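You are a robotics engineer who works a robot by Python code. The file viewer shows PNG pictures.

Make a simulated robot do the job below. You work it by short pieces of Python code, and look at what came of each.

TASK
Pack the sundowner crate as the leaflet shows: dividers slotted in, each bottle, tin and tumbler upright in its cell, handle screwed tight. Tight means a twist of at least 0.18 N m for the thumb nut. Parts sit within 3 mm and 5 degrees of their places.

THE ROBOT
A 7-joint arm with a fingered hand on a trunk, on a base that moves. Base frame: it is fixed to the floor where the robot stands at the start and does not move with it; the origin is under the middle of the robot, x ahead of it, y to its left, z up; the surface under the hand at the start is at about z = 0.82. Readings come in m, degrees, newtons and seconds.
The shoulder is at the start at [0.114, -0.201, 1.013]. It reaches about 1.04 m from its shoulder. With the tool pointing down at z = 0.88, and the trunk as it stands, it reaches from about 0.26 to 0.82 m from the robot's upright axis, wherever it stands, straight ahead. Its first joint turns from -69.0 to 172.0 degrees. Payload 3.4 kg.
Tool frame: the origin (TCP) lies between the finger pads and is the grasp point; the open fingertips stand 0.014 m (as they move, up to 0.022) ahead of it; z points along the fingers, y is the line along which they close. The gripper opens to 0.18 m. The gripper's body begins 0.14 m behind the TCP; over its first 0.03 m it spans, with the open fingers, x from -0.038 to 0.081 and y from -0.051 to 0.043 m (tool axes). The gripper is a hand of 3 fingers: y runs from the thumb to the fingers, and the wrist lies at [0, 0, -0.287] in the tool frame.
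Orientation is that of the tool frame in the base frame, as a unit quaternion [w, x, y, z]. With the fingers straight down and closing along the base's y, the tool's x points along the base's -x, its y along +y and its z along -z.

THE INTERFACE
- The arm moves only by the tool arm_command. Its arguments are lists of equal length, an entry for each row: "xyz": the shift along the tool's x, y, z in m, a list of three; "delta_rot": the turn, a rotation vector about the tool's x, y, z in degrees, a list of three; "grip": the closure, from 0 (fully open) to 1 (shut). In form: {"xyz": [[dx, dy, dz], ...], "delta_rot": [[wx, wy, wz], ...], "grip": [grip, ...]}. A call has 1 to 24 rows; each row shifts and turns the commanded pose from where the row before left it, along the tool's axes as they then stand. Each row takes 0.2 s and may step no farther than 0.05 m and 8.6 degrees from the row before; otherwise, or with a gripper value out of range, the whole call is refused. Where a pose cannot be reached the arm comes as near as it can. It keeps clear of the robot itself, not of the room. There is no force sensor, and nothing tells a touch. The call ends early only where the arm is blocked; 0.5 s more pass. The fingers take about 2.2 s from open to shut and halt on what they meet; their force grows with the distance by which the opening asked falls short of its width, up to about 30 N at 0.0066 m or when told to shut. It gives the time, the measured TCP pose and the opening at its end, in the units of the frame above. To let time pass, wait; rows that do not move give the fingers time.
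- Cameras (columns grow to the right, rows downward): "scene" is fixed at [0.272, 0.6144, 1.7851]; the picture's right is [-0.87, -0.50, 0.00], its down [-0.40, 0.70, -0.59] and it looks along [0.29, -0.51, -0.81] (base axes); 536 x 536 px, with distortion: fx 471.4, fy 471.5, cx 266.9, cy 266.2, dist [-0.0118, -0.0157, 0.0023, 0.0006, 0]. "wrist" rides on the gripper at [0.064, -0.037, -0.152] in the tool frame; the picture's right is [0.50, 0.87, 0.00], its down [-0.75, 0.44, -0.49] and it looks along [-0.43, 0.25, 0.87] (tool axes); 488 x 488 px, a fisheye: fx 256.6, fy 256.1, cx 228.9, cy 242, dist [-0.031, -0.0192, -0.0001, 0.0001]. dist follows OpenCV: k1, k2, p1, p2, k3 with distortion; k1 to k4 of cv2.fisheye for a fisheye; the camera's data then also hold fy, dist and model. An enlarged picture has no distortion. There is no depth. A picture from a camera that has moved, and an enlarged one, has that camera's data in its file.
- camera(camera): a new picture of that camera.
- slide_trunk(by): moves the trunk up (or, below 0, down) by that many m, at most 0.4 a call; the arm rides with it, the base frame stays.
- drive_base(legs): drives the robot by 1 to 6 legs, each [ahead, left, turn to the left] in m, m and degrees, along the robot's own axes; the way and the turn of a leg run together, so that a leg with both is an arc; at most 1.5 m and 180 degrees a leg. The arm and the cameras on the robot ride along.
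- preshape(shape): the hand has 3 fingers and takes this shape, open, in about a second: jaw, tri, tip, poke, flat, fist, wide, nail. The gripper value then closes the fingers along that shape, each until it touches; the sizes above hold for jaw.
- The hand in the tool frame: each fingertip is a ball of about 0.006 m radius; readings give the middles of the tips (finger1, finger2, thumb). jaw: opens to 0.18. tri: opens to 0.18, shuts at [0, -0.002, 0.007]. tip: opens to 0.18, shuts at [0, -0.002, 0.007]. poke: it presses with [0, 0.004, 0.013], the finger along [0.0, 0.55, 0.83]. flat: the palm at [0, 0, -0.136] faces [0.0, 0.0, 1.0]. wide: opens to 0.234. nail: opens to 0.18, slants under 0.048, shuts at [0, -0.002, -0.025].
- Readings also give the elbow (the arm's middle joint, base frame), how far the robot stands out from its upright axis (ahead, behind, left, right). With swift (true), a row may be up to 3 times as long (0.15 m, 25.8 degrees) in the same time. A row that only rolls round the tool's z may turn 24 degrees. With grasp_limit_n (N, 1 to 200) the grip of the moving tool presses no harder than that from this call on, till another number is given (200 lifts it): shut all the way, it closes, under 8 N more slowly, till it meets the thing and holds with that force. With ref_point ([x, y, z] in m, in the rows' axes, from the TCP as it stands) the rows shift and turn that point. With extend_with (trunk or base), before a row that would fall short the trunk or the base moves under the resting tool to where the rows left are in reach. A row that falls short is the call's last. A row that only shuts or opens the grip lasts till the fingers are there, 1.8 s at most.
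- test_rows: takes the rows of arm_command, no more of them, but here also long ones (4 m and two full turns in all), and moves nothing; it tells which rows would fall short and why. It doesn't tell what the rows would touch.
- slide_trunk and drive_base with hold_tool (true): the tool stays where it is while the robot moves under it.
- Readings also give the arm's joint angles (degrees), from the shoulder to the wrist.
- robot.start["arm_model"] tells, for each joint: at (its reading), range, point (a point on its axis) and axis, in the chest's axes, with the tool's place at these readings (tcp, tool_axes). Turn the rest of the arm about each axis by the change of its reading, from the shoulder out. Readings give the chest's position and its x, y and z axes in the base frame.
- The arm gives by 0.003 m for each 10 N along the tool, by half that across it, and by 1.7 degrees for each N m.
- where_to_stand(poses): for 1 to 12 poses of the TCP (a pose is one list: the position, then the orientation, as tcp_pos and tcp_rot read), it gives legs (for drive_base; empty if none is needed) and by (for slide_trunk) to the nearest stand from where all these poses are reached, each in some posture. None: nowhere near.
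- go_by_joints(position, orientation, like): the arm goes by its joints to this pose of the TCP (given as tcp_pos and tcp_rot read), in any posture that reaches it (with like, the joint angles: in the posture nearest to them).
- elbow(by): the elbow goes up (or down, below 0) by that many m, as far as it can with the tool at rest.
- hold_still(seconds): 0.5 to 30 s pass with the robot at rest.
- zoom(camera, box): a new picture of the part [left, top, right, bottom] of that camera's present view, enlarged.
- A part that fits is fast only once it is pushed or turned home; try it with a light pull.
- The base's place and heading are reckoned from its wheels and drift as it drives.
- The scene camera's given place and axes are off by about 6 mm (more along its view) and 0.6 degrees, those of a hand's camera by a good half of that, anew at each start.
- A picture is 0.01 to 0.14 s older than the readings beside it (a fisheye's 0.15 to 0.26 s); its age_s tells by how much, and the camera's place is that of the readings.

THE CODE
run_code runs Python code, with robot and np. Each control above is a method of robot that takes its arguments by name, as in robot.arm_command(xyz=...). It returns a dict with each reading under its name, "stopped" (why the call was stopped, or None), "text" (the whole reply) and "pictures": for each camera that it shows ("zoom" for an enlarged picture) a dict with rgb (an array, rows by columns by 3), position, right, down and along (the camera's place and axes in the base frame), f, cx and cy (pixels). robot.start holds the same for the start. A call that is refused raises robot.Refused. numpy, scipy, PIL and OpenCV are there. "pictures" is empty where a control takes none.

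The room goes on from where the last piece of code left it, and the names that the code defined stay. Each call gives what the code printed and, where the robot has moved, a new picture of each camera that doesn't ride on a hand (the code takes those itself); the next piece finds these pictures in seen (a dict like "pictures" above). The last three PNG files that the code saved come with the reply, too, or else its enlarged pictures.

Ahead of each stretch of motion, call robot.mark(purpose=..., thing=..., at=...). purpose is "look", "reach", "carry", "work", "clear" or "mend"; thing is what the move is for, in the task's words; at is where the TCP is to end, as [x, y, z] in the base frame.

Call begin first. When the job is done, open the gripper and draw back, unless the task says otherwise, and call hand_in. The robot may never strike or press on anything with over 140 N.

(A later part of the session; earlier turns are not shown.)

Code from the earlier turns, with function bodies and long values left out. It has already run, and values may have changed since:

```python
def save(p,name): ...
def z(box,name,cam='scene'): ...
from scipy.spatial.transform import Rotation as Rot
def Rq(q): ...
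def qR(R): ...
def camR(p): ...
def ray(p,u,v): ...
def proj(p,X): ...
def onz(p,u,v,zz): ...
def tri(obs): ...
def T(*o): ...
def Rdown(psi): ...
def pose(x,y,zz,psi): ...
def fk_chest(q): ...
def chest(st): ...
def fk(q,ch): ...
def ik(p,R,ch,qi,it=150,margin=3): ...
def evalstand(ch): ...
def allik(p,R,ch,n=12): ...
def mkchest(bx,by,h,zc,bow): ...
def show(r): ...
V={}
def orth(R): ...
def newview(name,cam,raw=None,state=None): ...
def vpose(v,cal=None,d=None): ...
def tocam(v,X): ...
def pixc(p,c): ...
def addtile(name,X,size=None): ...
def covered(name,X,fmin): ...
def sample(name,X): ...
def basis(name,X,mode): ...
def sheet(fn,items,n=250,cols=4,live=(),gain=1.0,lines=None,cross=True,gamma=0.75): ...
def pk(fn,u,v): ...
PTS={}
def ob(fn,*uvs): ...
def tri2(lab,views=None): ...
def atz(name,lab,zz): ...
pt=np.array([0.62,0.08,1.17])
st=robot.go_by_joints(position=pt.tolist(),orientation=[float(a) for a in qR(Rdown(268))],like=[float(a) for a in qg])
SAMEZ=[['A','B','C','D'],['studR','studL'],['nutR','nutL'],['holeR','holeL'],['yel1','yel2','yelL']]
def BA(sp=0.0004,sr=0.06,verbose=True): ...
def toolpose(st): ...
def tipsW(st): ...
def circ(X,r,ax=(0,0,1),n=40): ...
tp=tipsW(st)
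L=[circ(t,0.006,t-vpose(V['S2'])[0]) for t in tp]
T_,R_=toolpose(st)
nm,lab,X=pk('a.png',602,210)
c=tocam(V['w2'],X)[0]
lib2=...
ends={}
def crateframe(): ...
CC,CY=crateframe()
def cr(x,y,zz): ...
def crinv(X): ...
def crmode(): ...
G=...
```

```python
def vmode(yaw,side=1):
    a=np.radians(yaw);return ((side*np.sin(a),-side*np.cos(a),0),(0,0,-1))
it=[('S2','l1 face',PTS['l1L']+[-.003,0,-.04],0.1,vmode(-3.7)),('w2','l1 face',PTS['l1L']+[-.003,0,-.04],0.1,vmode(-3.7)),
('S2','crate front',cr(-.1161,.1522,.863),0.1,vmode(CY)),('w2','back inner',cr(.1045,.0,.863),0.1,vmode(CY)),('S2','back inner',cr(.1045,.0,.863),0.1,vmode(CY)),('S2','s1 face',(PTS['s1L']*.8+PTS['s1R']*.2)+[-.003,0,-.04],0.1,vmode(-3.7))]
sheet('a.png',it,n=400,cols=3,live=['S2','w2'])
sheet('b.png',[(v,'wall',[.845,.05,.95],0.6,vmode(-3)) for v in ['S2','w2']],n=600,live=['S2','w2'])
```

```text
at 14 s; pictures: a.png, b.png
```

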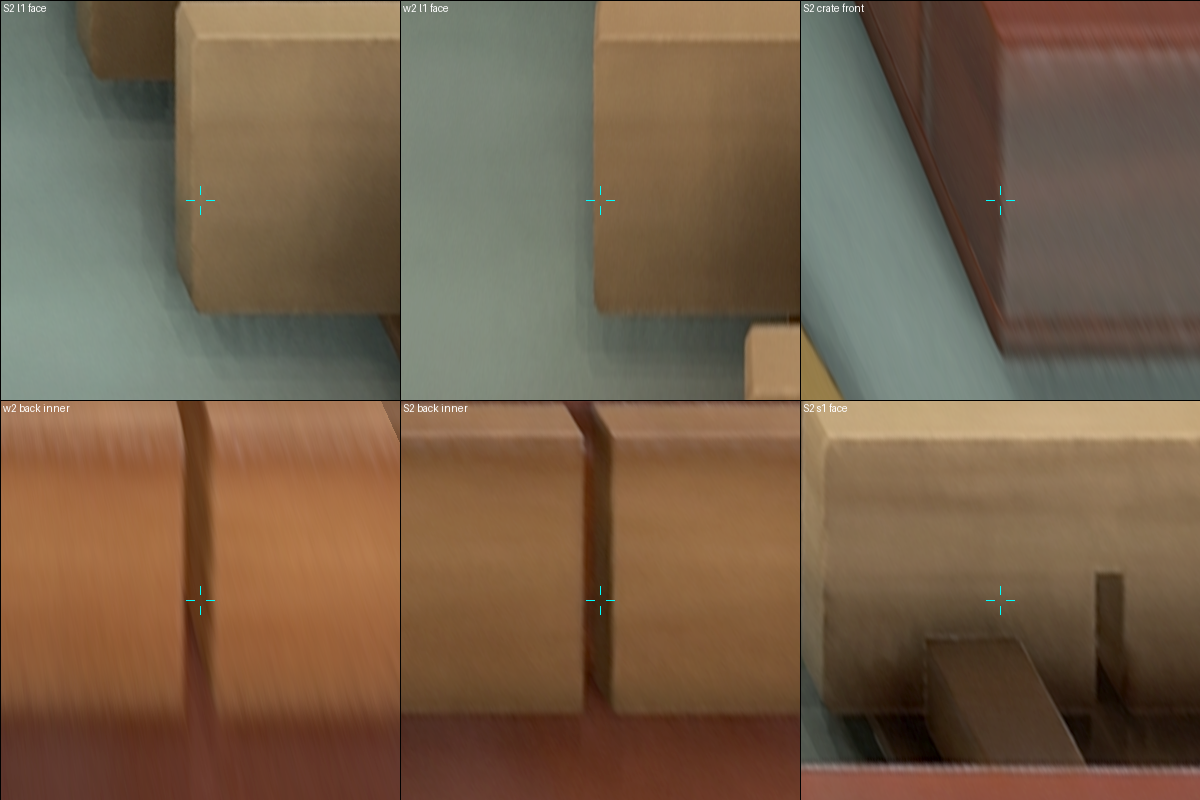

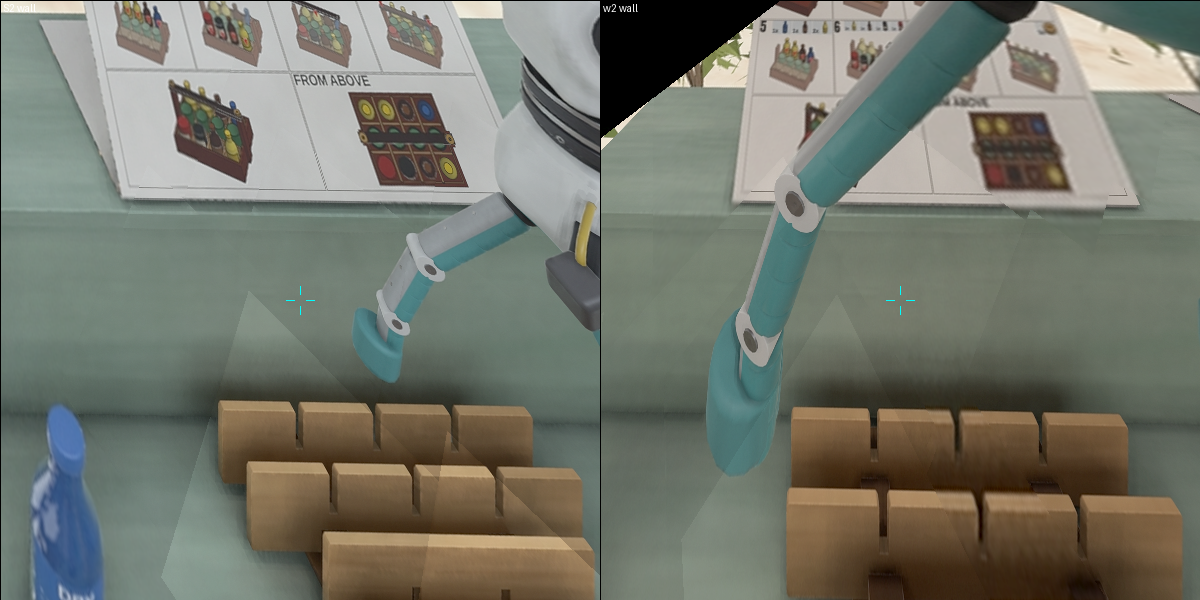

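```python
lib3=r'''
# pose vector: x,y,z,psi,tiltx,tilty (deg, world rotvec),grip
def RP(w): return Rot.from_rotvec(np.radians([w[4],w[5],0])).as_matrix()@Rdown(w[3])
def W(p,psi,g,tilt=(0,0)): return np.array([p[0],p[1],p[2],psi,tilt[0],tilt[1],g],float)
def gfor(o): return float(np.clip(1-o/0.18,0,1))
def plan(wps,v=0.045,w=8.0,blend=0.03,acc=0.02,vend=None,gr=0.09):
    pts=[CMD.copy()]+[np.array(a,float) for a in wps];dense=[pts[0]]
    bl=blend if isinstance(blend,(list,tuple)) else [blend]*len(pts)
    def seg(a,b):
        for t in np.linspace(0,1,60)[1:]:dense.append(a+(b-a)*t)
    for i in range(1,len(pts)-1):
        a,b,c=pts[i-1],pts[i],pts[i+1];la=np.linalg.norm((b-a)[:3]);lc=np.linalg.norm((c-b)[:3])
        fa=min(0.5,bl[i-1]/max(la,1e-9));fc=min(0.5,bl[i-1]/max(lc,1e-9));p0=b+(a-b)*fa;p2=b+(c-b)*fc
        seg(dense[-1],p0)
        for t in np.linspace(0,1,30)[1:]:dense.append((1-t)**2*p0+2*t*(1-t)*b+t*t*p2)
    seg(dense[-1],pts[-1]);D=np.array(dense);d=np.diff(D,axis=0);dl=np.linalg.norm(d[:,:3],axis=1)
    cost=np.maximum.reduce([dl/v,np.linalg.norm(d[:,3:6],axis=1)/w,np.abs(d[:,6])/gr])+1e-9
    s=np.r_[0,np.cumsum(cost)];sm=(s[1:]+s[:-1])/2;a=acc/v
    sp=np.minimum(1,np.minimum(np.sqrt(2*a*sm),np.sqrt(2*a*(s[-1]-sm))))
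    t=np.r_[0,np.cumsum(cost/np.maximum(sp,0.15))];n=max(1,int(np.ceil(t[-1])))
    tt=np.linspace(0,t[-1],n+1)[1:];return np.array([np.interp(tt,t,D[:,j]) for j in range(7)]).T
def rows(Ws,start=None):
    a=CMD if start is None else start;xyz=[];dr=[];g=[]
    for b in Ws:
        Ra=RP(a);xyz.append([float(x) for x in Ra.T@(b[:3]-a[:3])]);dr.append([float(x) for x in np.degrees(Rot.from_matrix(Ra.T@RP(b)).as_rotvec())]);g.append(float(np.clip(b[6],0,1)));a=b
    return dict(xyz=xyz,delta_rot=dr,grip=g)
def err():
    T_,R_=toolpose(st);return (1000*(T_-CMD[:3])).round(1),np.degrees(Rot.from_matrix(R_@RP(CMD).T).as_rotvec()).round(2)
def run(Ws,test=True,quiet=False,**kw):
    global CMD,st
    Ws=np.array(Ws)
    if test:
        k=int(np.ceil(len(Ws)/24));sub=Ws[::-1][::k][::-1];t=robot.test_rows(**rows(sub))['text']
        if 'would fall short' in t and not t.startswith('would fall short: no'):
            print('TEST:',t);raise RuntimeError('short')
    nc=int(np.ceil(len(Ws)/24))
    for part in np.array_split(Ws,nc):
        st=robot.arm_command(**rows(part),**kw);CMD=part[-1].copy()
        if st.get('stopped'):print('STOPPED',st['text']);raise RuntimeError('stopped')
    if not quiet:print('t',st['time'],'rows',len(Ws),'tcp',st['tcp_pos'],'err',*err(),'open',st['opening'],'q',st['joint angles'])
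    return st
def go(*wps,kw={},test=True,**k): return run(plan(wps,**k),test=test,**kw)
def grip(g,**kw):
    w=CMD.copy();w[6]=g;run([w],test=False,**kw);print('tips',st['fingertips']);return st
def ax(yaw):
    a=np.radians(yaw);return np.array([np.cos(a),np.sin(a),0]),np.array([-np.sin(a),np.cos(a),0])
def wview(name):
    newview(name,'wrist',None,st);return name
'''
exec(lib3);open('lib3.py','w').write(lib3)
CMD=W(pt,268,0)
RY=-3.71;ex,ey=ax(RY)
mid=(PTS['l1L']+PTS['l1R'])/2
g1=mid+0.02*ey+0.004*ex;g1[2]=0.894
print(g1)
robot.mark(purpose='reach',thing='long divider',at=g1.tolist())
Ws=plan([W(g1+[-.03,0,.14],270+RY,0.75),W(g1+[0,0,.045],270+RY,gfor(0.022))])
print(len(Ws));print(robot.test_rows(**rows(Ws))['text'])
```

```text
[0.7791 0.0362 0.894 ]
13
every row is in reach
fingertips at the last pose, as now bent (base frame): [[0.832, 0.116, 0.932], [0.822, -0.05, 0.932], [0.683, 0.042, 0.932]]
at 14 s; pictures: scene
```

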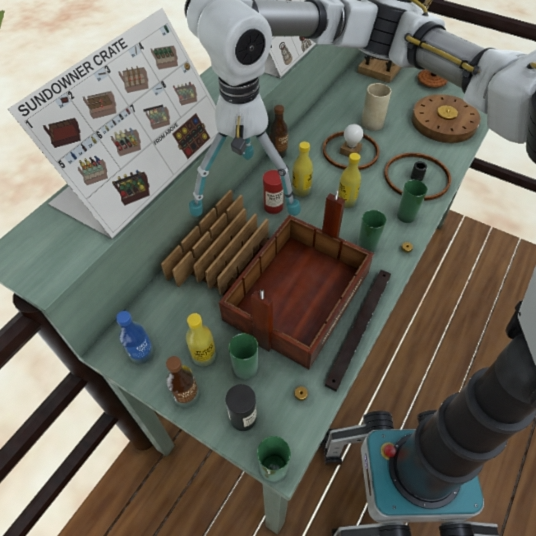

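```python
run(Ws);print(st['fingertips'],st['chest position'],st['elbow'])
wview('w3');newview('S3','scene');save(V['w3']['raw'],'a.png')
T_,R_=toolpose(st);tp=tipsW(st)
sheet('b.png',[('S3','hand',T_+[0,0,.06],0.3,'view')],n=700,live=['S3'],lines=[circ(t,0.006,t-vpose(V['S3'])[0]) for t in tp])
sheet('c.png',[('w3','tips',T_+[0,0,-.02],0.12,'view')],n=600,live=['w3'],lines=[circ(t,0.006,t-vpose(V['w3'])[0]) for t in tp]+[[PTS['l1L'],PTS['l1R']]])
```

```text
t 16.9 rows 13 tcp [0.7779, 0.0353, 0.939] err [-1.2 -0.9 -0. ] [ 0.09  0.24 -0.18] open 0.0226 q [58.3, 55.4, -62.1, 64.3, -106.3, 83.4, -141.6]
[[0.0139, 0.0075, 0.0075], [-0.0136, 0.0083, 0.0068], [-0.0003, -0.0168, 0.0073]] [0.0622, 0.1323, 1.3965] [0.5045, -0.1891, 1.2822]
at 17 s; pictures: scene, a.png, b.png, c.png
```

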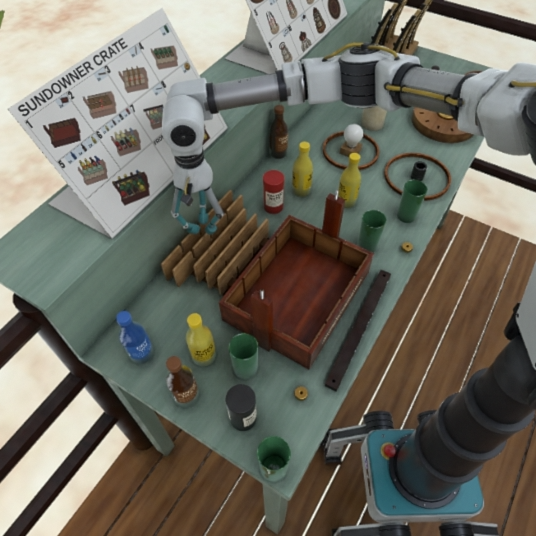

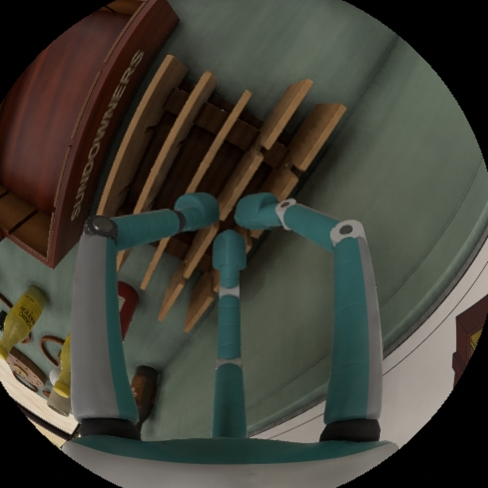

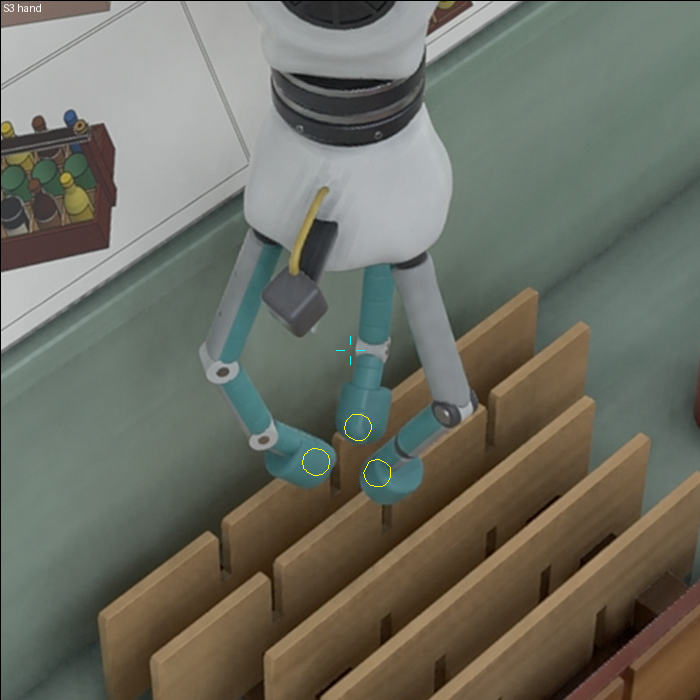

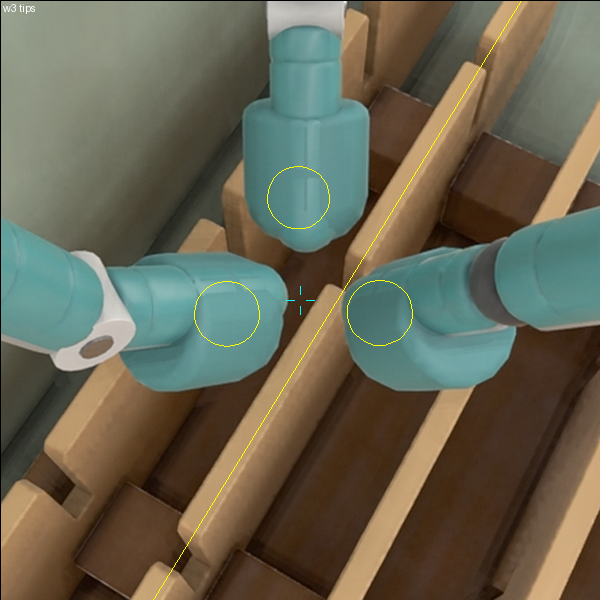

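```python
r=robot.camera(camera='wrist');print(r['text']);print([k for k in r])
for n in ['w1','w2','w3']:
    v=V[n];T_,R_=toolpose(v['st']);print(n,R_.T@(v['C']-T_),(R_.T@v['R']).T.round(4).tolist())
p=r['pictures']['wrist'];print(p['position'],V['w3']['C'],p['right'],V['w3']['raw']['right'])
print(st['text'])
```

```text
taken
['stopped', 'text', 'taken', 'pictures']
w1 [ 0.0629 -0.036  -0.1506] [[0.4984, 0.8669, 0.0013], [-0.7539, 0.4342, -0.4931], [-0.4281, 0.2448, 0.8699]]
w2 [ 0.0647 -0.0373 -0.1519] [[0.4971, 0.8677, -0.0003], [-0.7549, 0.4323, -0.4931], [-0.4278, 0.2453, 0.8699]]
w3 [ 0.0642 -0.0377 -0.153 ] [[0.5006, 0.8657, 0.0019], [-0.7525, 0.4363, -0.4934], [-0.428, 0.2455, 0.8698]]
[0.7453 0.1017 1.0922] [0.7453 0.1017 1.0922] [ 0.8977  0.4408 -0.005 ] [ 0.8977  0.4408 -0.005 ]
time: 16.9
tcp_pos: [0.7779, 0.0353, 0.939]
tcp_rot: [-0.002, 0.731, 0.683, -0.001]
opening: 0.0226
shape: jaw
fingertips: [[0.0139, 0.0075, 0.0075], [-0.0136, 0.0083, 0.0068], [-0.0003, -0.0168, 0.0073]]
joint angles: [58.3, 55.4, -62.1, 64.3, -106.3, 83.4, -141.6]
elbow: [0.5045, -0.1891, 1.2822]
joints allow a turn about the tool's z of: [320.0, -30.0]
trunk travel left (down, up): [-0.5, 0.043]
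robot x, y, heading: [0.0539, 0.1356, 29.1]
stands out: [0.647, 0.286, 0.267, 0.588]
chest position: [0.0622, 0.1323, 1.3965]
chest axes: [[0.8748, 0.4845, -0.0038], [-0.4845, 0.8748, 0.0057], [0.0061, -0.0031, 1.0]]
at 17 s; pictures: none, as the robot has not moved
```

```python
ks=['l2L','l1L','l1R','s3L','s3R','s2L','s2R','s1L','A','D']
sheet('a.png',[('w3',k,PTS[k],0.025,'top') for k in ks],live=['w3'],n=200,cols=5)
```

```text
at 17 s; pictures: a.png
```

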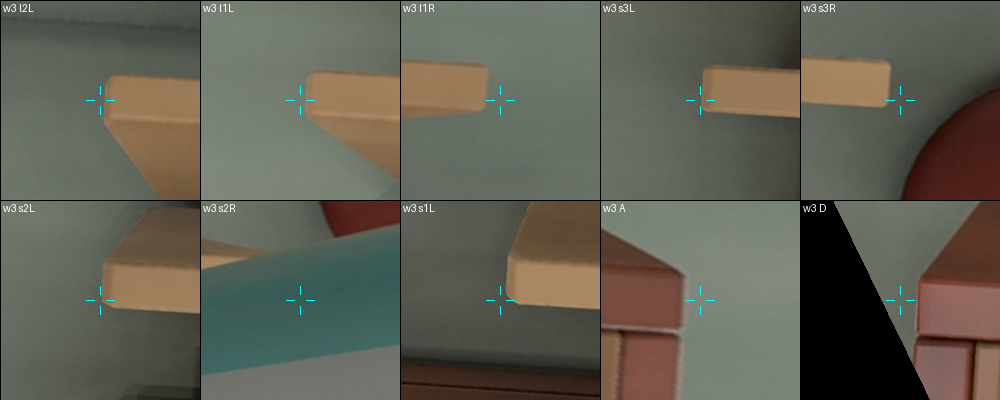

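```python
ob('a.png',(112,98),(313,94),(488,87),(711,89),(890,84),(112,285),(516,280),(685,275),(920,281))
SAMEZ.append([k for k in ends])
BA(sp=0.0007,sr=0.08)
```

```text
cost 13.0 scene [ -0.31   0.65   1.71 -10.7  -11.68   2.28] wrist [-0.05 -0.21 -0.15  0.1  -1.76 -2.84] sd [0.06 0.11 0.17 0.59 0.48 1.05]
w1 [-0.03 -0.01 -0.02 -0.16  0.17 -0.42]
w2 [-0.    0.04 -0.02 -0.   -0.22  0.98]
w3 [ 0.03 -0.06  0.03 -0.07 -0.17 -0.58]
A [ 0.6223 -0.1197  0.9003] [0.8 0.8 1.3] {'S': 0.06, 'w1': 0.23, 'w2': 0.02, 'w3': 0.19}
B [ 0.3896 -0.1036  0.9003] [0.9 1.1 1.3] {'S': 0.13, 'w1': 0.11}
C [0.4106 0.2013 0.9004] [1.  1.1 1.3] {'S': 0.15, 'w1': 0.11, 'w2': 0.06}
D [0.6433 0.1852 0.9004] [0.9 0.7 1.3] {'S': 0.05, 'w1': 0.16, 'w2': 0.08, 'w3': 0.18}
studR [ 0.5056 -0.1127  1.048 ] [0.8 0.8 1.2] {'S': 0.13, 'w1': 0.14, 'w2': 0.06}
studL [0.5268 0.1946 1.0479] [0.9 0.8 1.2] {'S': 0.12, 'w1': 0.05, 'w2': 0.05}
nutR [ 0.3295 -0.2174  0.836 ] [1.1 1.4 1.5] {'S': 0.04, 'w1': 0.03}
nutL [0.4018 0.2606 0.836 ] [1.1 1.1 1.5] {'S': 0.07, 'w1': 0.17, 'w2': 0.11}
holeR [ 0.351  -0.1026  0.8359] [0.9 1.3 1.5] {'S': 0.1, 'w1': 0.09}
holeL [0.352  0.2057 0.8359] [1.  1.2 1.5] {'S': 0.11, 'w1': 0.16, 'w2': 0.14}
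yel2 [ 0.6625 -0.2838  0.986 ] [1.2 1.1 1.3] {'S': 0.17, 'w1': 0.08, 'w2': 0.09}
blue [0.758  0.3415 0.9863] [1.4 0.9 1.3] {'S': 0.05, 'w1': 0.17, 'w2': 0.13}
brownR [ 0.7935 -0.3951  0.9856] [1.6 1.7 1.5] {'w2': 0.07, 'S': 0.26, 'w1': 0.19}
yel1 [ 0.5314 -0.3034  0.986 ] [1.2 1.1 1.3] {'w2': 0.22, 'S': 0.09, 'w1': 0.24}
yelL [0.6315 0.2807 0.9859] [1.1 0.7 1.2] {'w2': 0.11, 'S': 0.14, 'w1': 0.01}
l2L [0.8185 0.1555 0.8962] [1.  0.9 1.3] {'w2': 0.1, 'S2': 0.05, 'w3': 0.1}
l2R [ 0.7998 -0.1295  0.8962] [0.9 1.1 1.3] {'w2': 0.03, 'S2': 0.03}
l1L [0.7845 0.1578 0.8963] [1.  0.8 1.3] {'w2': 0.04, 'S2': 0.12, 'w3': 0.12}
l1R [ 0.7658 -0.1272  0.8962] [0.8 1.  1.3] {'w2': 0.08, 'S2': 0.1, 'w3': 0.14}
s3L [0.7481 0.1243 0.8962] [0.9 0.8 1.3] {'w2': 0.07, 'S2': 0.05, 'w3': 0.05}
s3R [ 0.7341 -0.089   0.8962] [0.8 0.9 1.3] {'w2': 0.12, 'S2': 0.04, 'w3': 0.11}
s2L [0.7142 0.1264 0.8962] [0.8 0.7 1.3] {'w2': 0.08, 'S2': 0.03, 'w3': 0.07}
s2R [ 0.7001 -0.0867  0.8962] [0.7 0.8 1.3] {'w2': 0.06, 'S2': 0.06}
s1L [0.6803 0.1289 0.8961] [0.8 0.7 1.3] {'w2': 0.22, 'S2': 0.08, 'w3': 0.26}
s1R [ 0.6661 -0.0845  0.8962] [0.7 0.8 1.3] {'w2': 0.02, 'S2': 0.03}
at 17 s; pictures: none, as the robot has not moved
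```

```python
lib4=r'''
_t=np.radians(29.55);_a=np.radians(30)
_al=np.array([-np.sin(_t)*np.cos(_a),np.sin(_t)*np.sin(_a),np.cos(_t)]);_r=np.array([np.sin(_a),np.cos(_a),0])
RCT=np.array([_r,np.cross(_al,_r),_al]).T;PCT=np.array([0.064,-0.037,-0.152])
def vtool(name):
    C,R=vpose(V[name],np.zeros(6));Rt=R@RCT.T;return C-Rt@PCT,Rt
def vtips(name):
    T_,R_=vtool(name);return np.array([T_+R_@np.array(t) for t in V[name]['st']['fingertips']])
def verr(name,cmd=None):
    cmd=V[name].get('cmd') if cmd is None else cmd
    T_,R_=vtool(name);return (1000*(T_-cmd[:3])).round(2),np.degrees(Rot.from_matrix(R_@RP(cmd).T).as_rotvec()).round(2)
def wview(name):
    newview(name,'wrist',None,st);V[name]['cmd']=CMD.copy();return name
'''
exec(lib4)
V['w3']['cmd']=CMD.copy();V['w2']['cmd']=W(pt,268,0)
print(verr('w2'),verr('w3'))
tp=vtips('w3');T_,R_=vtool('w3');print(tp)
sheet('a.png',[('S3','hand',T_+[0,0,.0],0.1,'view')],n=600,live=['S3'],lines=[circ(t,0.00625,t-vpose(V['S3'])[0]) for t in tp]+[[PTS['l1L'],PTS['l1R']]])
sheet('b.png',[('w3','tips',T_+[0,0,-.005],0.1,'view')],n=600,live=['w3'],lines=[circ(t,0.00625,t-vpose(V['w3'])[0]) for t in tp]+[[PTS['l1L'],PTS['l1R']]])
```

```text
(array([-0.29,  0.68, -1.26]), array([0.02, 0.13, 0.06])) (array([-2.53, -0.4 ,  1.37]), array([ 0.04,  0.38, -0.19]))
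[[0.785  0.0492 0.9328]
 [0.7839 0.0217 0.9335]
 [0.7598 0.0366 0.9332]]
at 17 s; pictures: a.png, b.png
```

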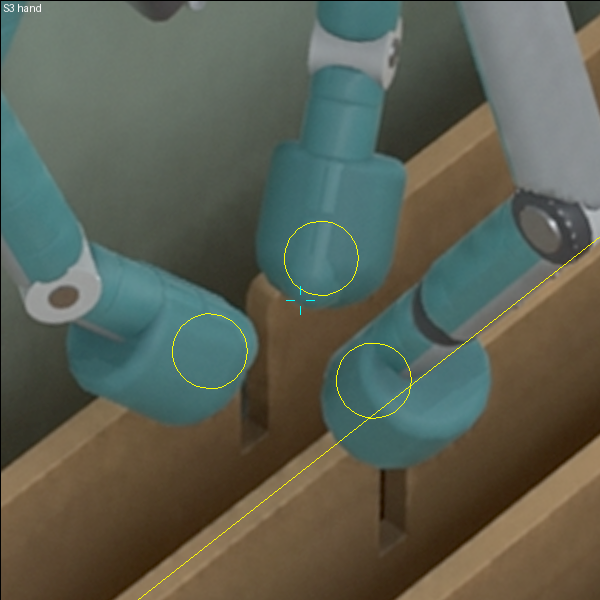

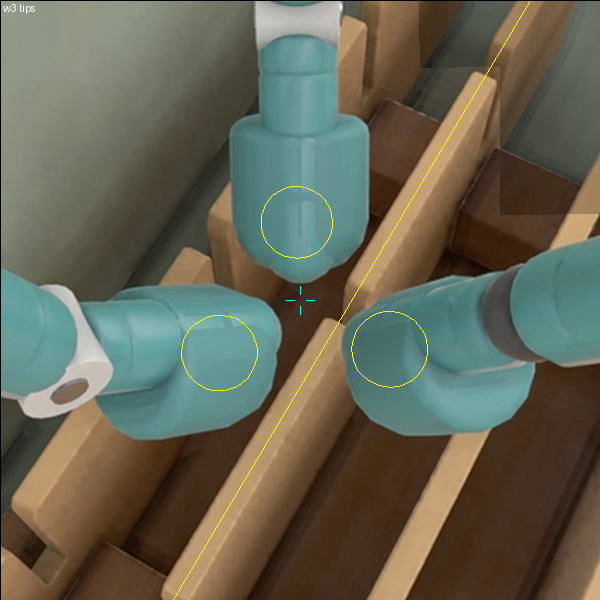

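```python
def fingerview(fn,wn,sn,fi=0,w=0.1,n=600,cen=(0.035,0.025)):
    T_,R_=vtool(wn);a=np.radians([30,150,270][fi]);rad=R_@np.array([np.cos(a),np.sin(a),0]);up=-R_[:,2]
    X=T_+cen[0]*rad+cen[1]*up
    L=[([T_+r*rad-0.03*up,T_+r*rad+0.2*up],(255,255,255) if r==0 else (120,120,255)) for r in np.arange(-.02,.121,.01).round(3)]+[([T_-0.03*rad+h*up,T_+0.12*rad+h*up],(255,255,255) if h==0 else (120,120,255)) for h in np.arange(-.03,.2,.01).round(3)]
    L+=[circ(vtips(wn)[fi],0.00625,np.cross(rad,up))]
    sheet(fn,[(v,'finger',X,w,(tuple(rad),tuple(-up))) for v in [wn,sn]],n=n,live=[wn,sn],lines=L,cross=False)
fingerview('a.png','w3','S3',0)
fingerview('b.png','w3','S3',2)
fingerview('c.png','w3','S3',0,w=0.2,cen=(0.04,0.07))
```

```text
at 17 s; pictures: a.png, b.png, c.png
```

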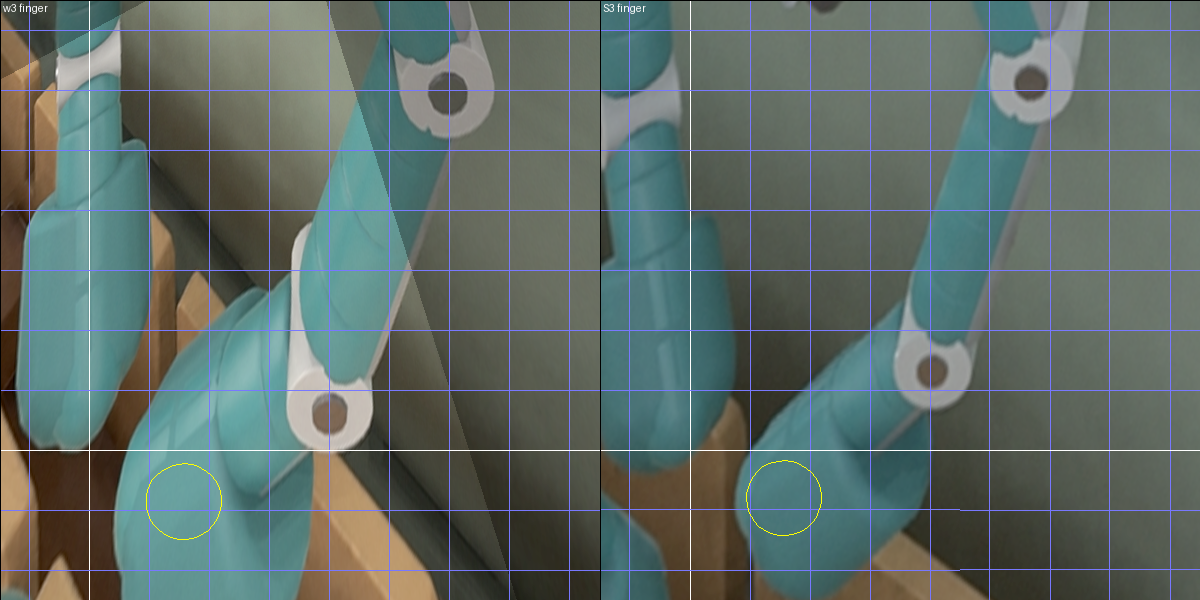

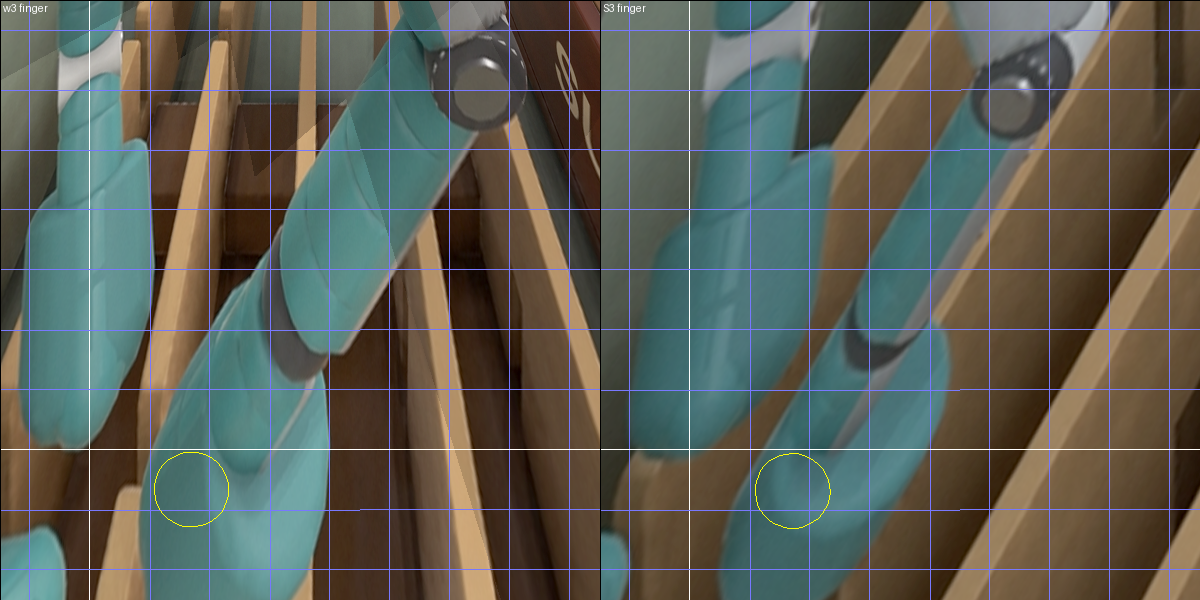

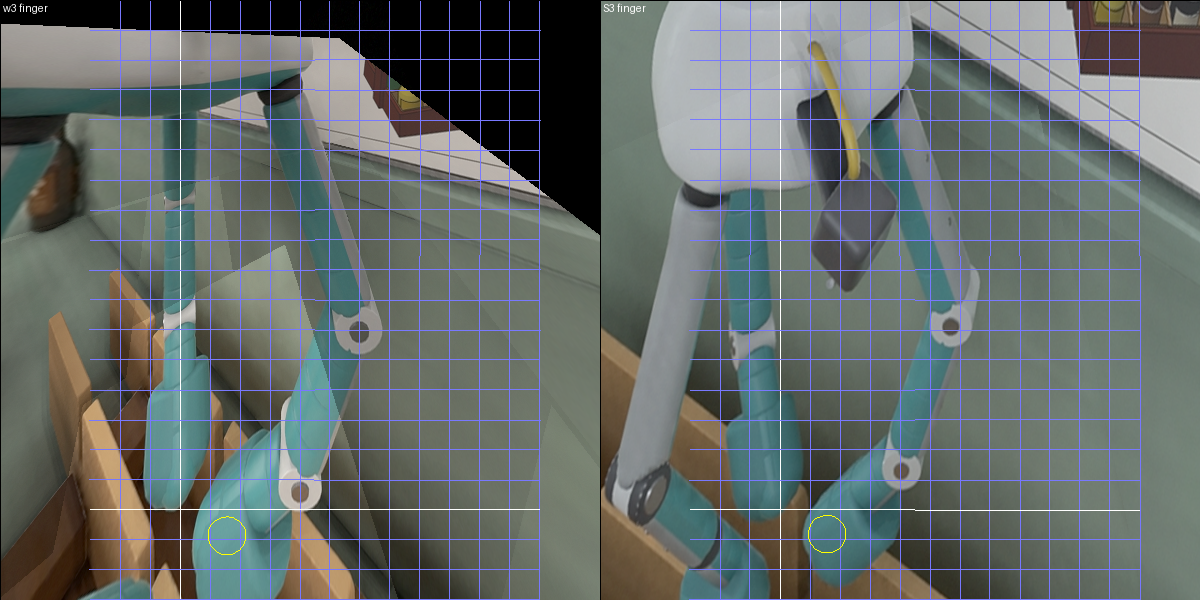

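```python
def divinfo(k):
    a,b=PTS[k+'L'],PTS[k+'R'];d=a-b;return (a+b)/2,np.degrees(np.arctan2(-d[0],d[1]))
mid,RY=divinfo('l1');ex,ey=ax(RY);print(mid,RY)
g1=mid+0.02*ey+0.004*ex;g1[2]=0.894
dp,dr=verr('w3');off=dp/1000
go(W(g1-off+[0,0,.010],270+RY-dr[2],gfor(0.026)),v=0.015,acc=0.008)
print(st['fingertips'])
wview('w4');newview('S4','scene');T_,R_=vtool('w4')
sheet('a.png',[(v,'tips',T_+[0,0,-.005],0.1,'view') for v in ['w4','S4']],n=600,live=['w4','S4'],lines=[[PTS[k+'L'],PTS[k+'R']] for k in ['l1','l2','s3']])
```

```text
[0.7751 0.0153 0.8962] -3.751724736976197
t 18.4 rows 5 tcp [0.7848, 0.0345, 0.9037] err [ 1.8 -0.9  1.1] [ 0.01  0.16 -0.33] open 0.0255 q [56.3, 53.1, -62.6, 59.6, -106.8, 79.7, -143.9]
[[0.0174, 0.0099, 0.0068], [-0.0173, 0.01, 0.0074], [0.0007, -0.0189, 0.0067]]
at 18 s; pictures: scene, a.png
```

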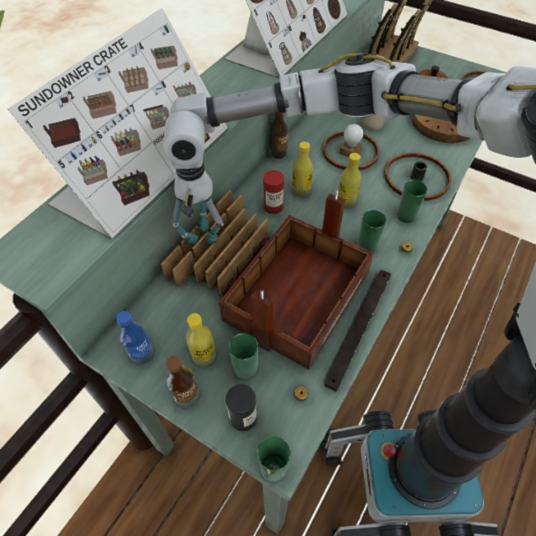

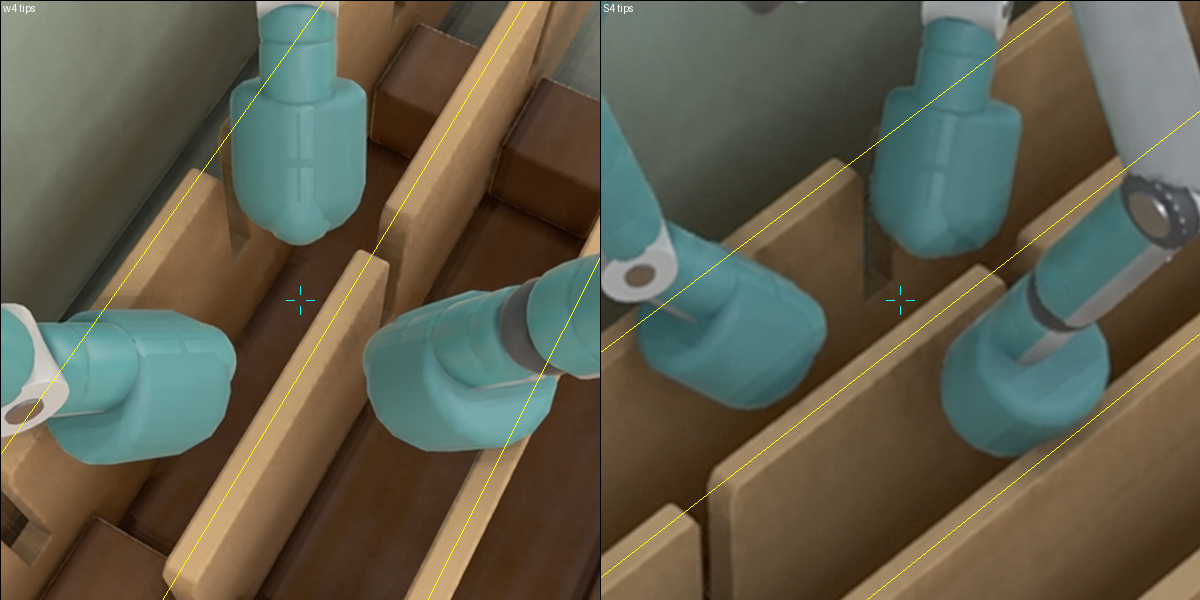

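```python
print(robot.test_rows(xyz=[[0,0,0]],delta_rot=[[0,0,0]],grip=[float(CMD[6])])['text'])
print(vtips('w4'))
ks=['l2L','l1L','l1R','s3L','s3R','s2L','s2R','s1L','l2R','A']
sheet('a.png',[('w4',k,PTS[k],0.025,'top') for k in ks],live=['w4'],n=200,cols=5)
fingerview('b.png','w4','S4',0)
```

```text
every row is in reach
fingertips at the last pose, as now bent (base frame): [[0.794, 0.052, 0.896], [0.792, 0.018, 0.896], [0.764, 0.037, 0.896]]
[[0.7937 0.0518 0.895 ]
 [0.7915 0.0171 0.8943]
 [0.7639 0.037  0.8952]]
at 18 s; pictures: scene, a.png, b.png
```

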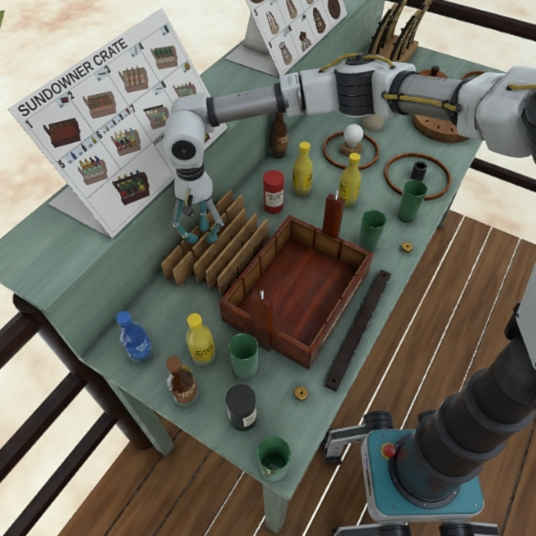

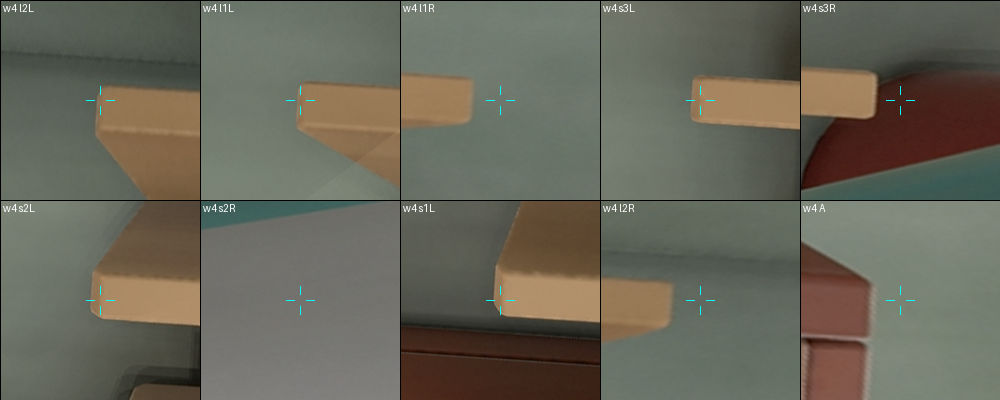

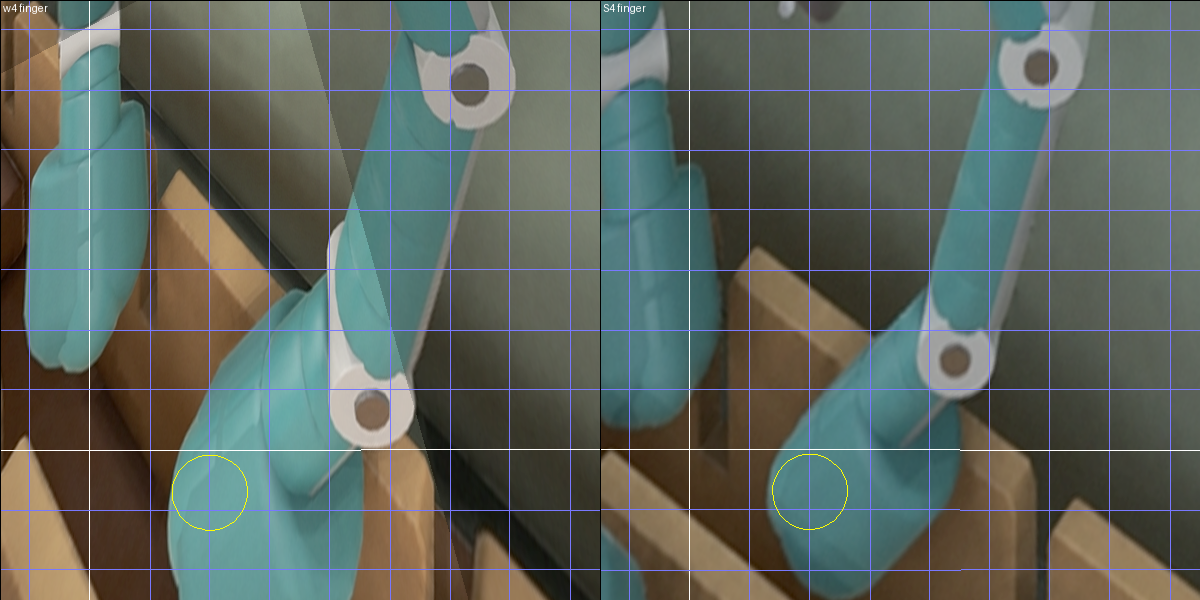

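```python
ob('a.png',(103,108),(304,104),(472,100),(700,100),(877,95),(100,295),(503,294),(672,304),(872,284))
BA(sp=0.0008,sr=0.08,verbose=['A','l1L','l1R','s3L'])
for n in ['w2','w3','w4']:print(n,verr(n))
mid,RY=divinfo('l1');ex,ey=ax(RY);T_,R_=vtool('w4');print((T_-mid)@ex,(T_-mid)@ey,T_[2]-mid[2])
print([( ((t-mid)@ex).round(4),(t[2]-mid[2]).round(4)) for t in vtips('w4')])
```

```text
cost 15.8 scene [ -0.32   0.65   1.71 -10.77 -11.03   1.37] wrist [-0.05 -0.23 -0.13  0.22 -1.75 -2.8 ] sd [0.06 0.11 0.17 0.59 0.49 1.11]
w1 [-0.02  0.01 -0.02 -0.11  0.17 -0.57]
w2 [ 0.01  0.04 -0.03 -0.06 -0.58  1.32]
w3 [ 0.04 -0.04  0.02  0.01 -0.55  0.16]
w4 [-0.02 -0.03  0.02  0.05  0.68 -0.94]
A [ 0.6222 -0.12    0.8991] [0.7 0.8 1.2] {'S': 0.05, 'w1': 0.25, 'w2': 0.02, 'w3': 0.16, 'w4': 0.11}
l1L [0.7848 0.1579 0.895 ] [1.  0.8 1.2] {'w2': 0.04, 'S2': 0.12, 'w3': 0.15, 'w4': 0.05}
l1R [ 0.7661 -0.1275  0.8949] [0.7 1.  1.2] {'w2': 0.09, 'S2': 0.1, 'w3': 0.17, 'w4': 0.02}
s3L [0.7484 0.1244 0.8949] [0.8 0.8 1.2] {'w2': 0.06, 'S2': 0.06, 'w3': 0.06, 'w4': 0.04}
w2 (array([-0.41,  0.81, -1.75]), array([0.03, 0.13, 0.07]))
w3 (array([-2.41, -0.34,  0.52]), array([ 0.05,  0.37, -0.18]))
w4 (array([-0.21, -0.53,  0.37]), array([ 0.08,  0.28, -0.31]))
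0.006052944523502578 0.020099104859282305 0.00806824186616606
[(np.float64(0.016), np.float64(0.0012)), (np.float64(0.016), np.float64(0.0006)), (np.float64(-0.0129), np.float64(0.0015))]
at 18 s; pictures: none, as the robot has not moved
```

```python
w=CMD.copy();w[:3]+=-0.002*ex+[0,0,-0.0055]
go(w,v=0.004,acc=0.004);print(st['fingertips'])
wview('w5');newview('S5','scene');T_,R_=vtool('w5')
sheet('a.png',[(v,'tips',T_+[0,0,-.005],0.1,'view') for v in ['w5','S5']],n=600,live=['w5','S5'],lines=[[PTS[k+'L'],PTS[k+'R']] for k in ['l1','l2','s3']])
sheet('b.png',[('S5',k,PTS[k],0.025,'top') for k in ['s3L','s3R','l1L','l1R','l2L']],live=['S5'],n=200,cols=5)
```

```text
t 19.2 rows 3 tcp [0.7819, 0.0364, 0.8987] err [0.9 0.9 1.6] [ 0.01  0.16 -0.33] open 0.0255 q [55.8, 53.1, -62.7, 59.8, -106.9, 79.2, -143.6]
[[0.0174, 0.0099, 0.0068], [-0.0173, 0.01, 0.0074], [0.0007, -0.0189, 0.0067]]
at 19 s; pictures: scene, a.png, b.png
```

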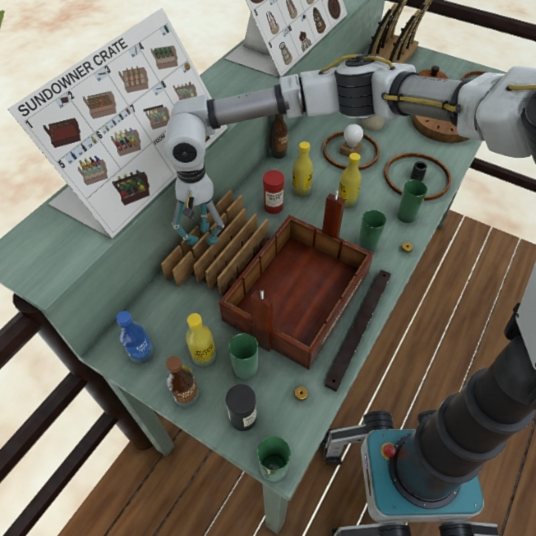

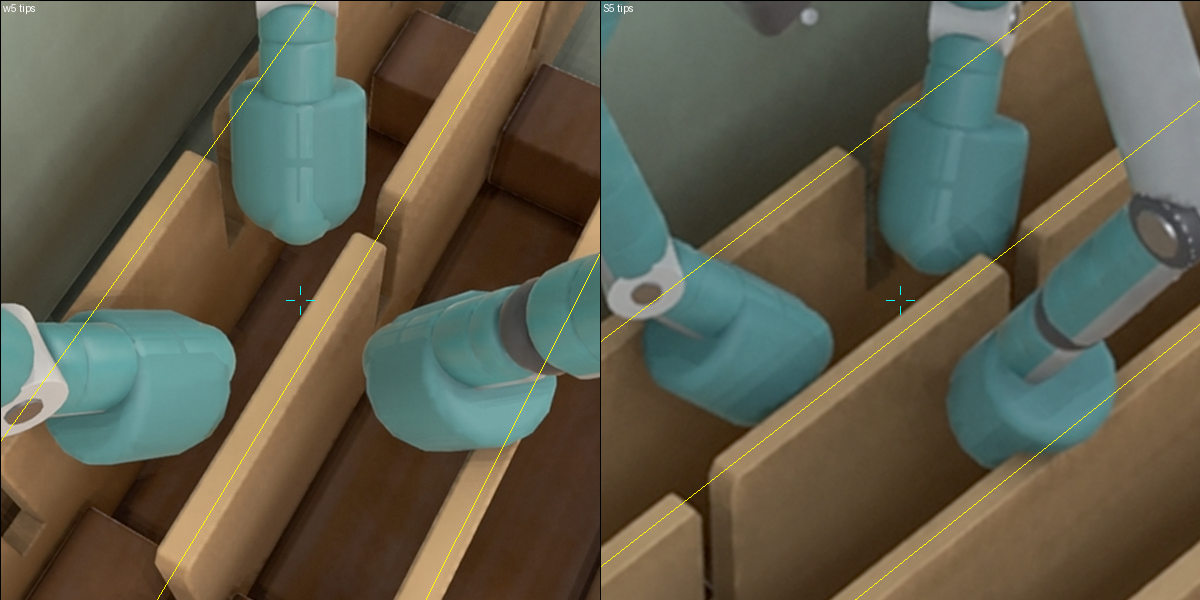

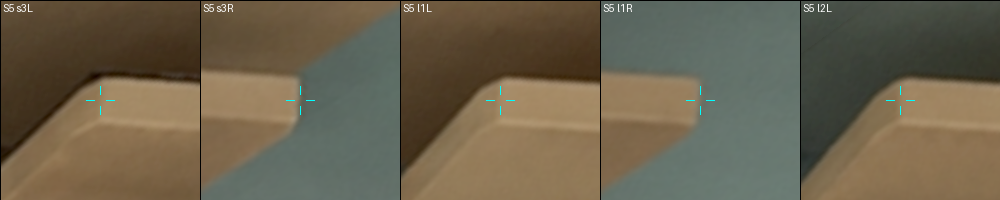

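```python
w=CMD.copy();w[2]-=0.0055
Ws=list(plan([w],v=0.004,acc=0.004));w2_=w.copy();w2_[6]=1.0
run(Ws+[w2_],test=False,grasp_limit_n=25);print(st['fingertips'])
wview('w6');newview('S6','scene');T_,R_=vtool('w6')
sheet('a.png',[(v,'tips',T_+[0,0,-.005],0.1,'view') for v in ['w6','S6']],n=600,live=['w6','S6'],lines=[[PTS[k+'L'],PTS[k+'R']] for k in ['l1','l2','s3']])
ks=['l1L','l1R','s3L','s3R','l2L']
sheet('b.png',[(v,k,PTS[k],0.025,'top') for v in ['S6','w6'] for k in ks],live=['S6','w6'],n=200,cols=5)
```

```text
t 21.4 rows 4 tcp [0.7822, 0.0366, 0.8907] err [ 1.2  1.1 -0.9] [ 0.01  0.16 -0.33] open 0.0051 q [55.5, 52.5, -62.9, 59.0, -107.0, 78.5, -143.9]
[[0.0047, 0.0044, 0.0061], [-0.0019, 0.0036, 0.0066], [-0.0005, -0.0097, 0.0067]]
at 21 s; pictures: scene, a.png, b.png
```

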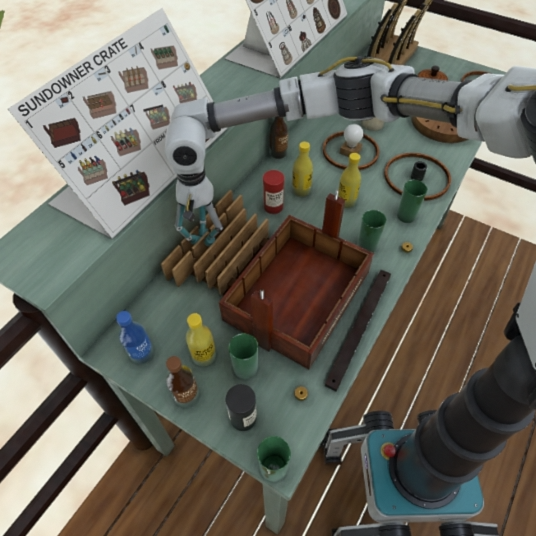

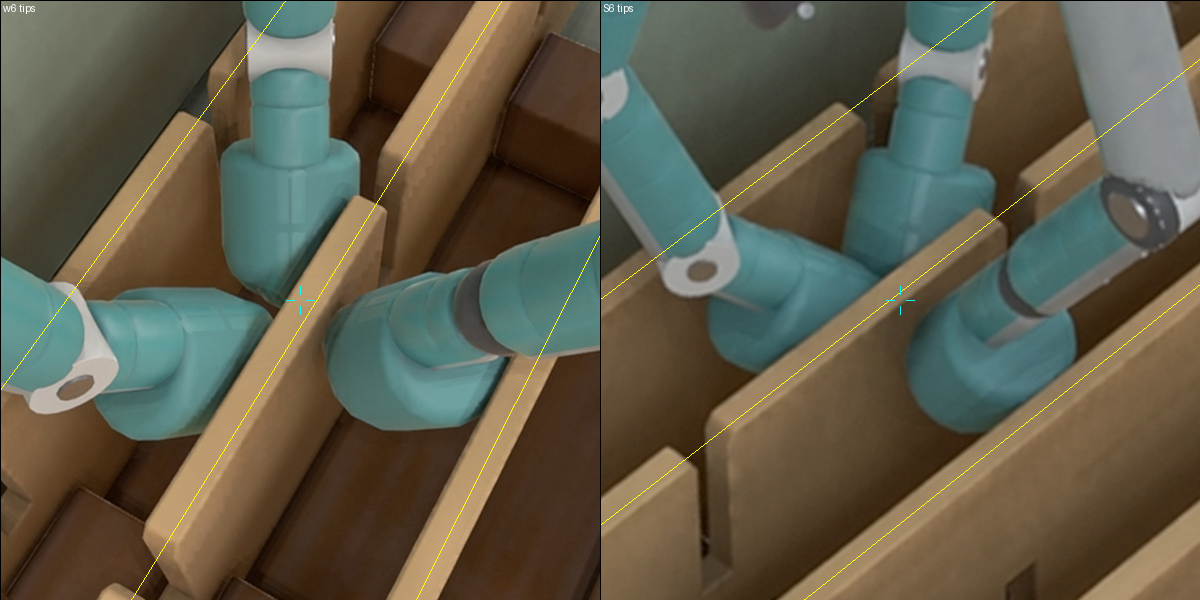

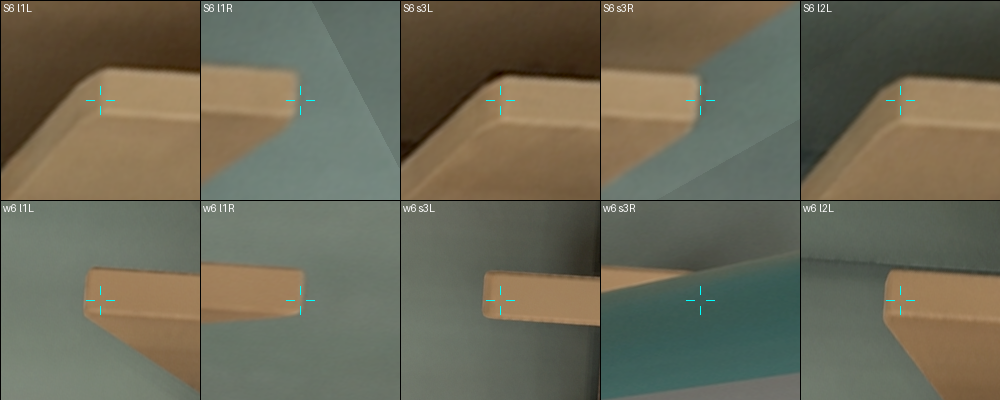

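```python
CC,CY=crateframe();print(CC,CY)
robot.mark(purpose='carry',thing='long divider',at=cr(0.039,0.02,0.896).tolist())
w=CMD.copy();w[2]+=0.095
go(w,v=0.025,acc=0.008);print(st['fingertips'])
wview('w7');newview('S7','scene');T_,R_=vtool('w7');save(V['w7']['raw'],'a.png')
m=(PTS['l1L']+PTS['l1R'])/2+[0,0,.095]
def rect(a,b,h=0.068):
    return [a,b,b-[0,0,h],a-[0,0,h],a]
sheet('b.png',[('S7','div',m-[0,0,.03],0.4,'view')],n=800,live=['S7'],lines=[rect(PTS['l1L']+[0,0,.095],PTS['l1R']+[0,0,.095])])
```

```text
[0.5162 0.0408 0.8991] -3.9500038022668664
t 23.3 rows 7 tcp [0.7805, 0.0347, 0.9894] err [-0.5 -0.8  2.8] [0.09 0.24 0.08] open 0.006 q [62.6, 57.3, -61.5, 67.2, -105.3, 88.8, -141.2]
[[0.0038, 0.0048, 0.0061], [-0.0029, 0.0046, 0.0053], [0.0004, -0.0081, 0.0061]]
at 23 s; pictures: scene, a.png, b.png
```

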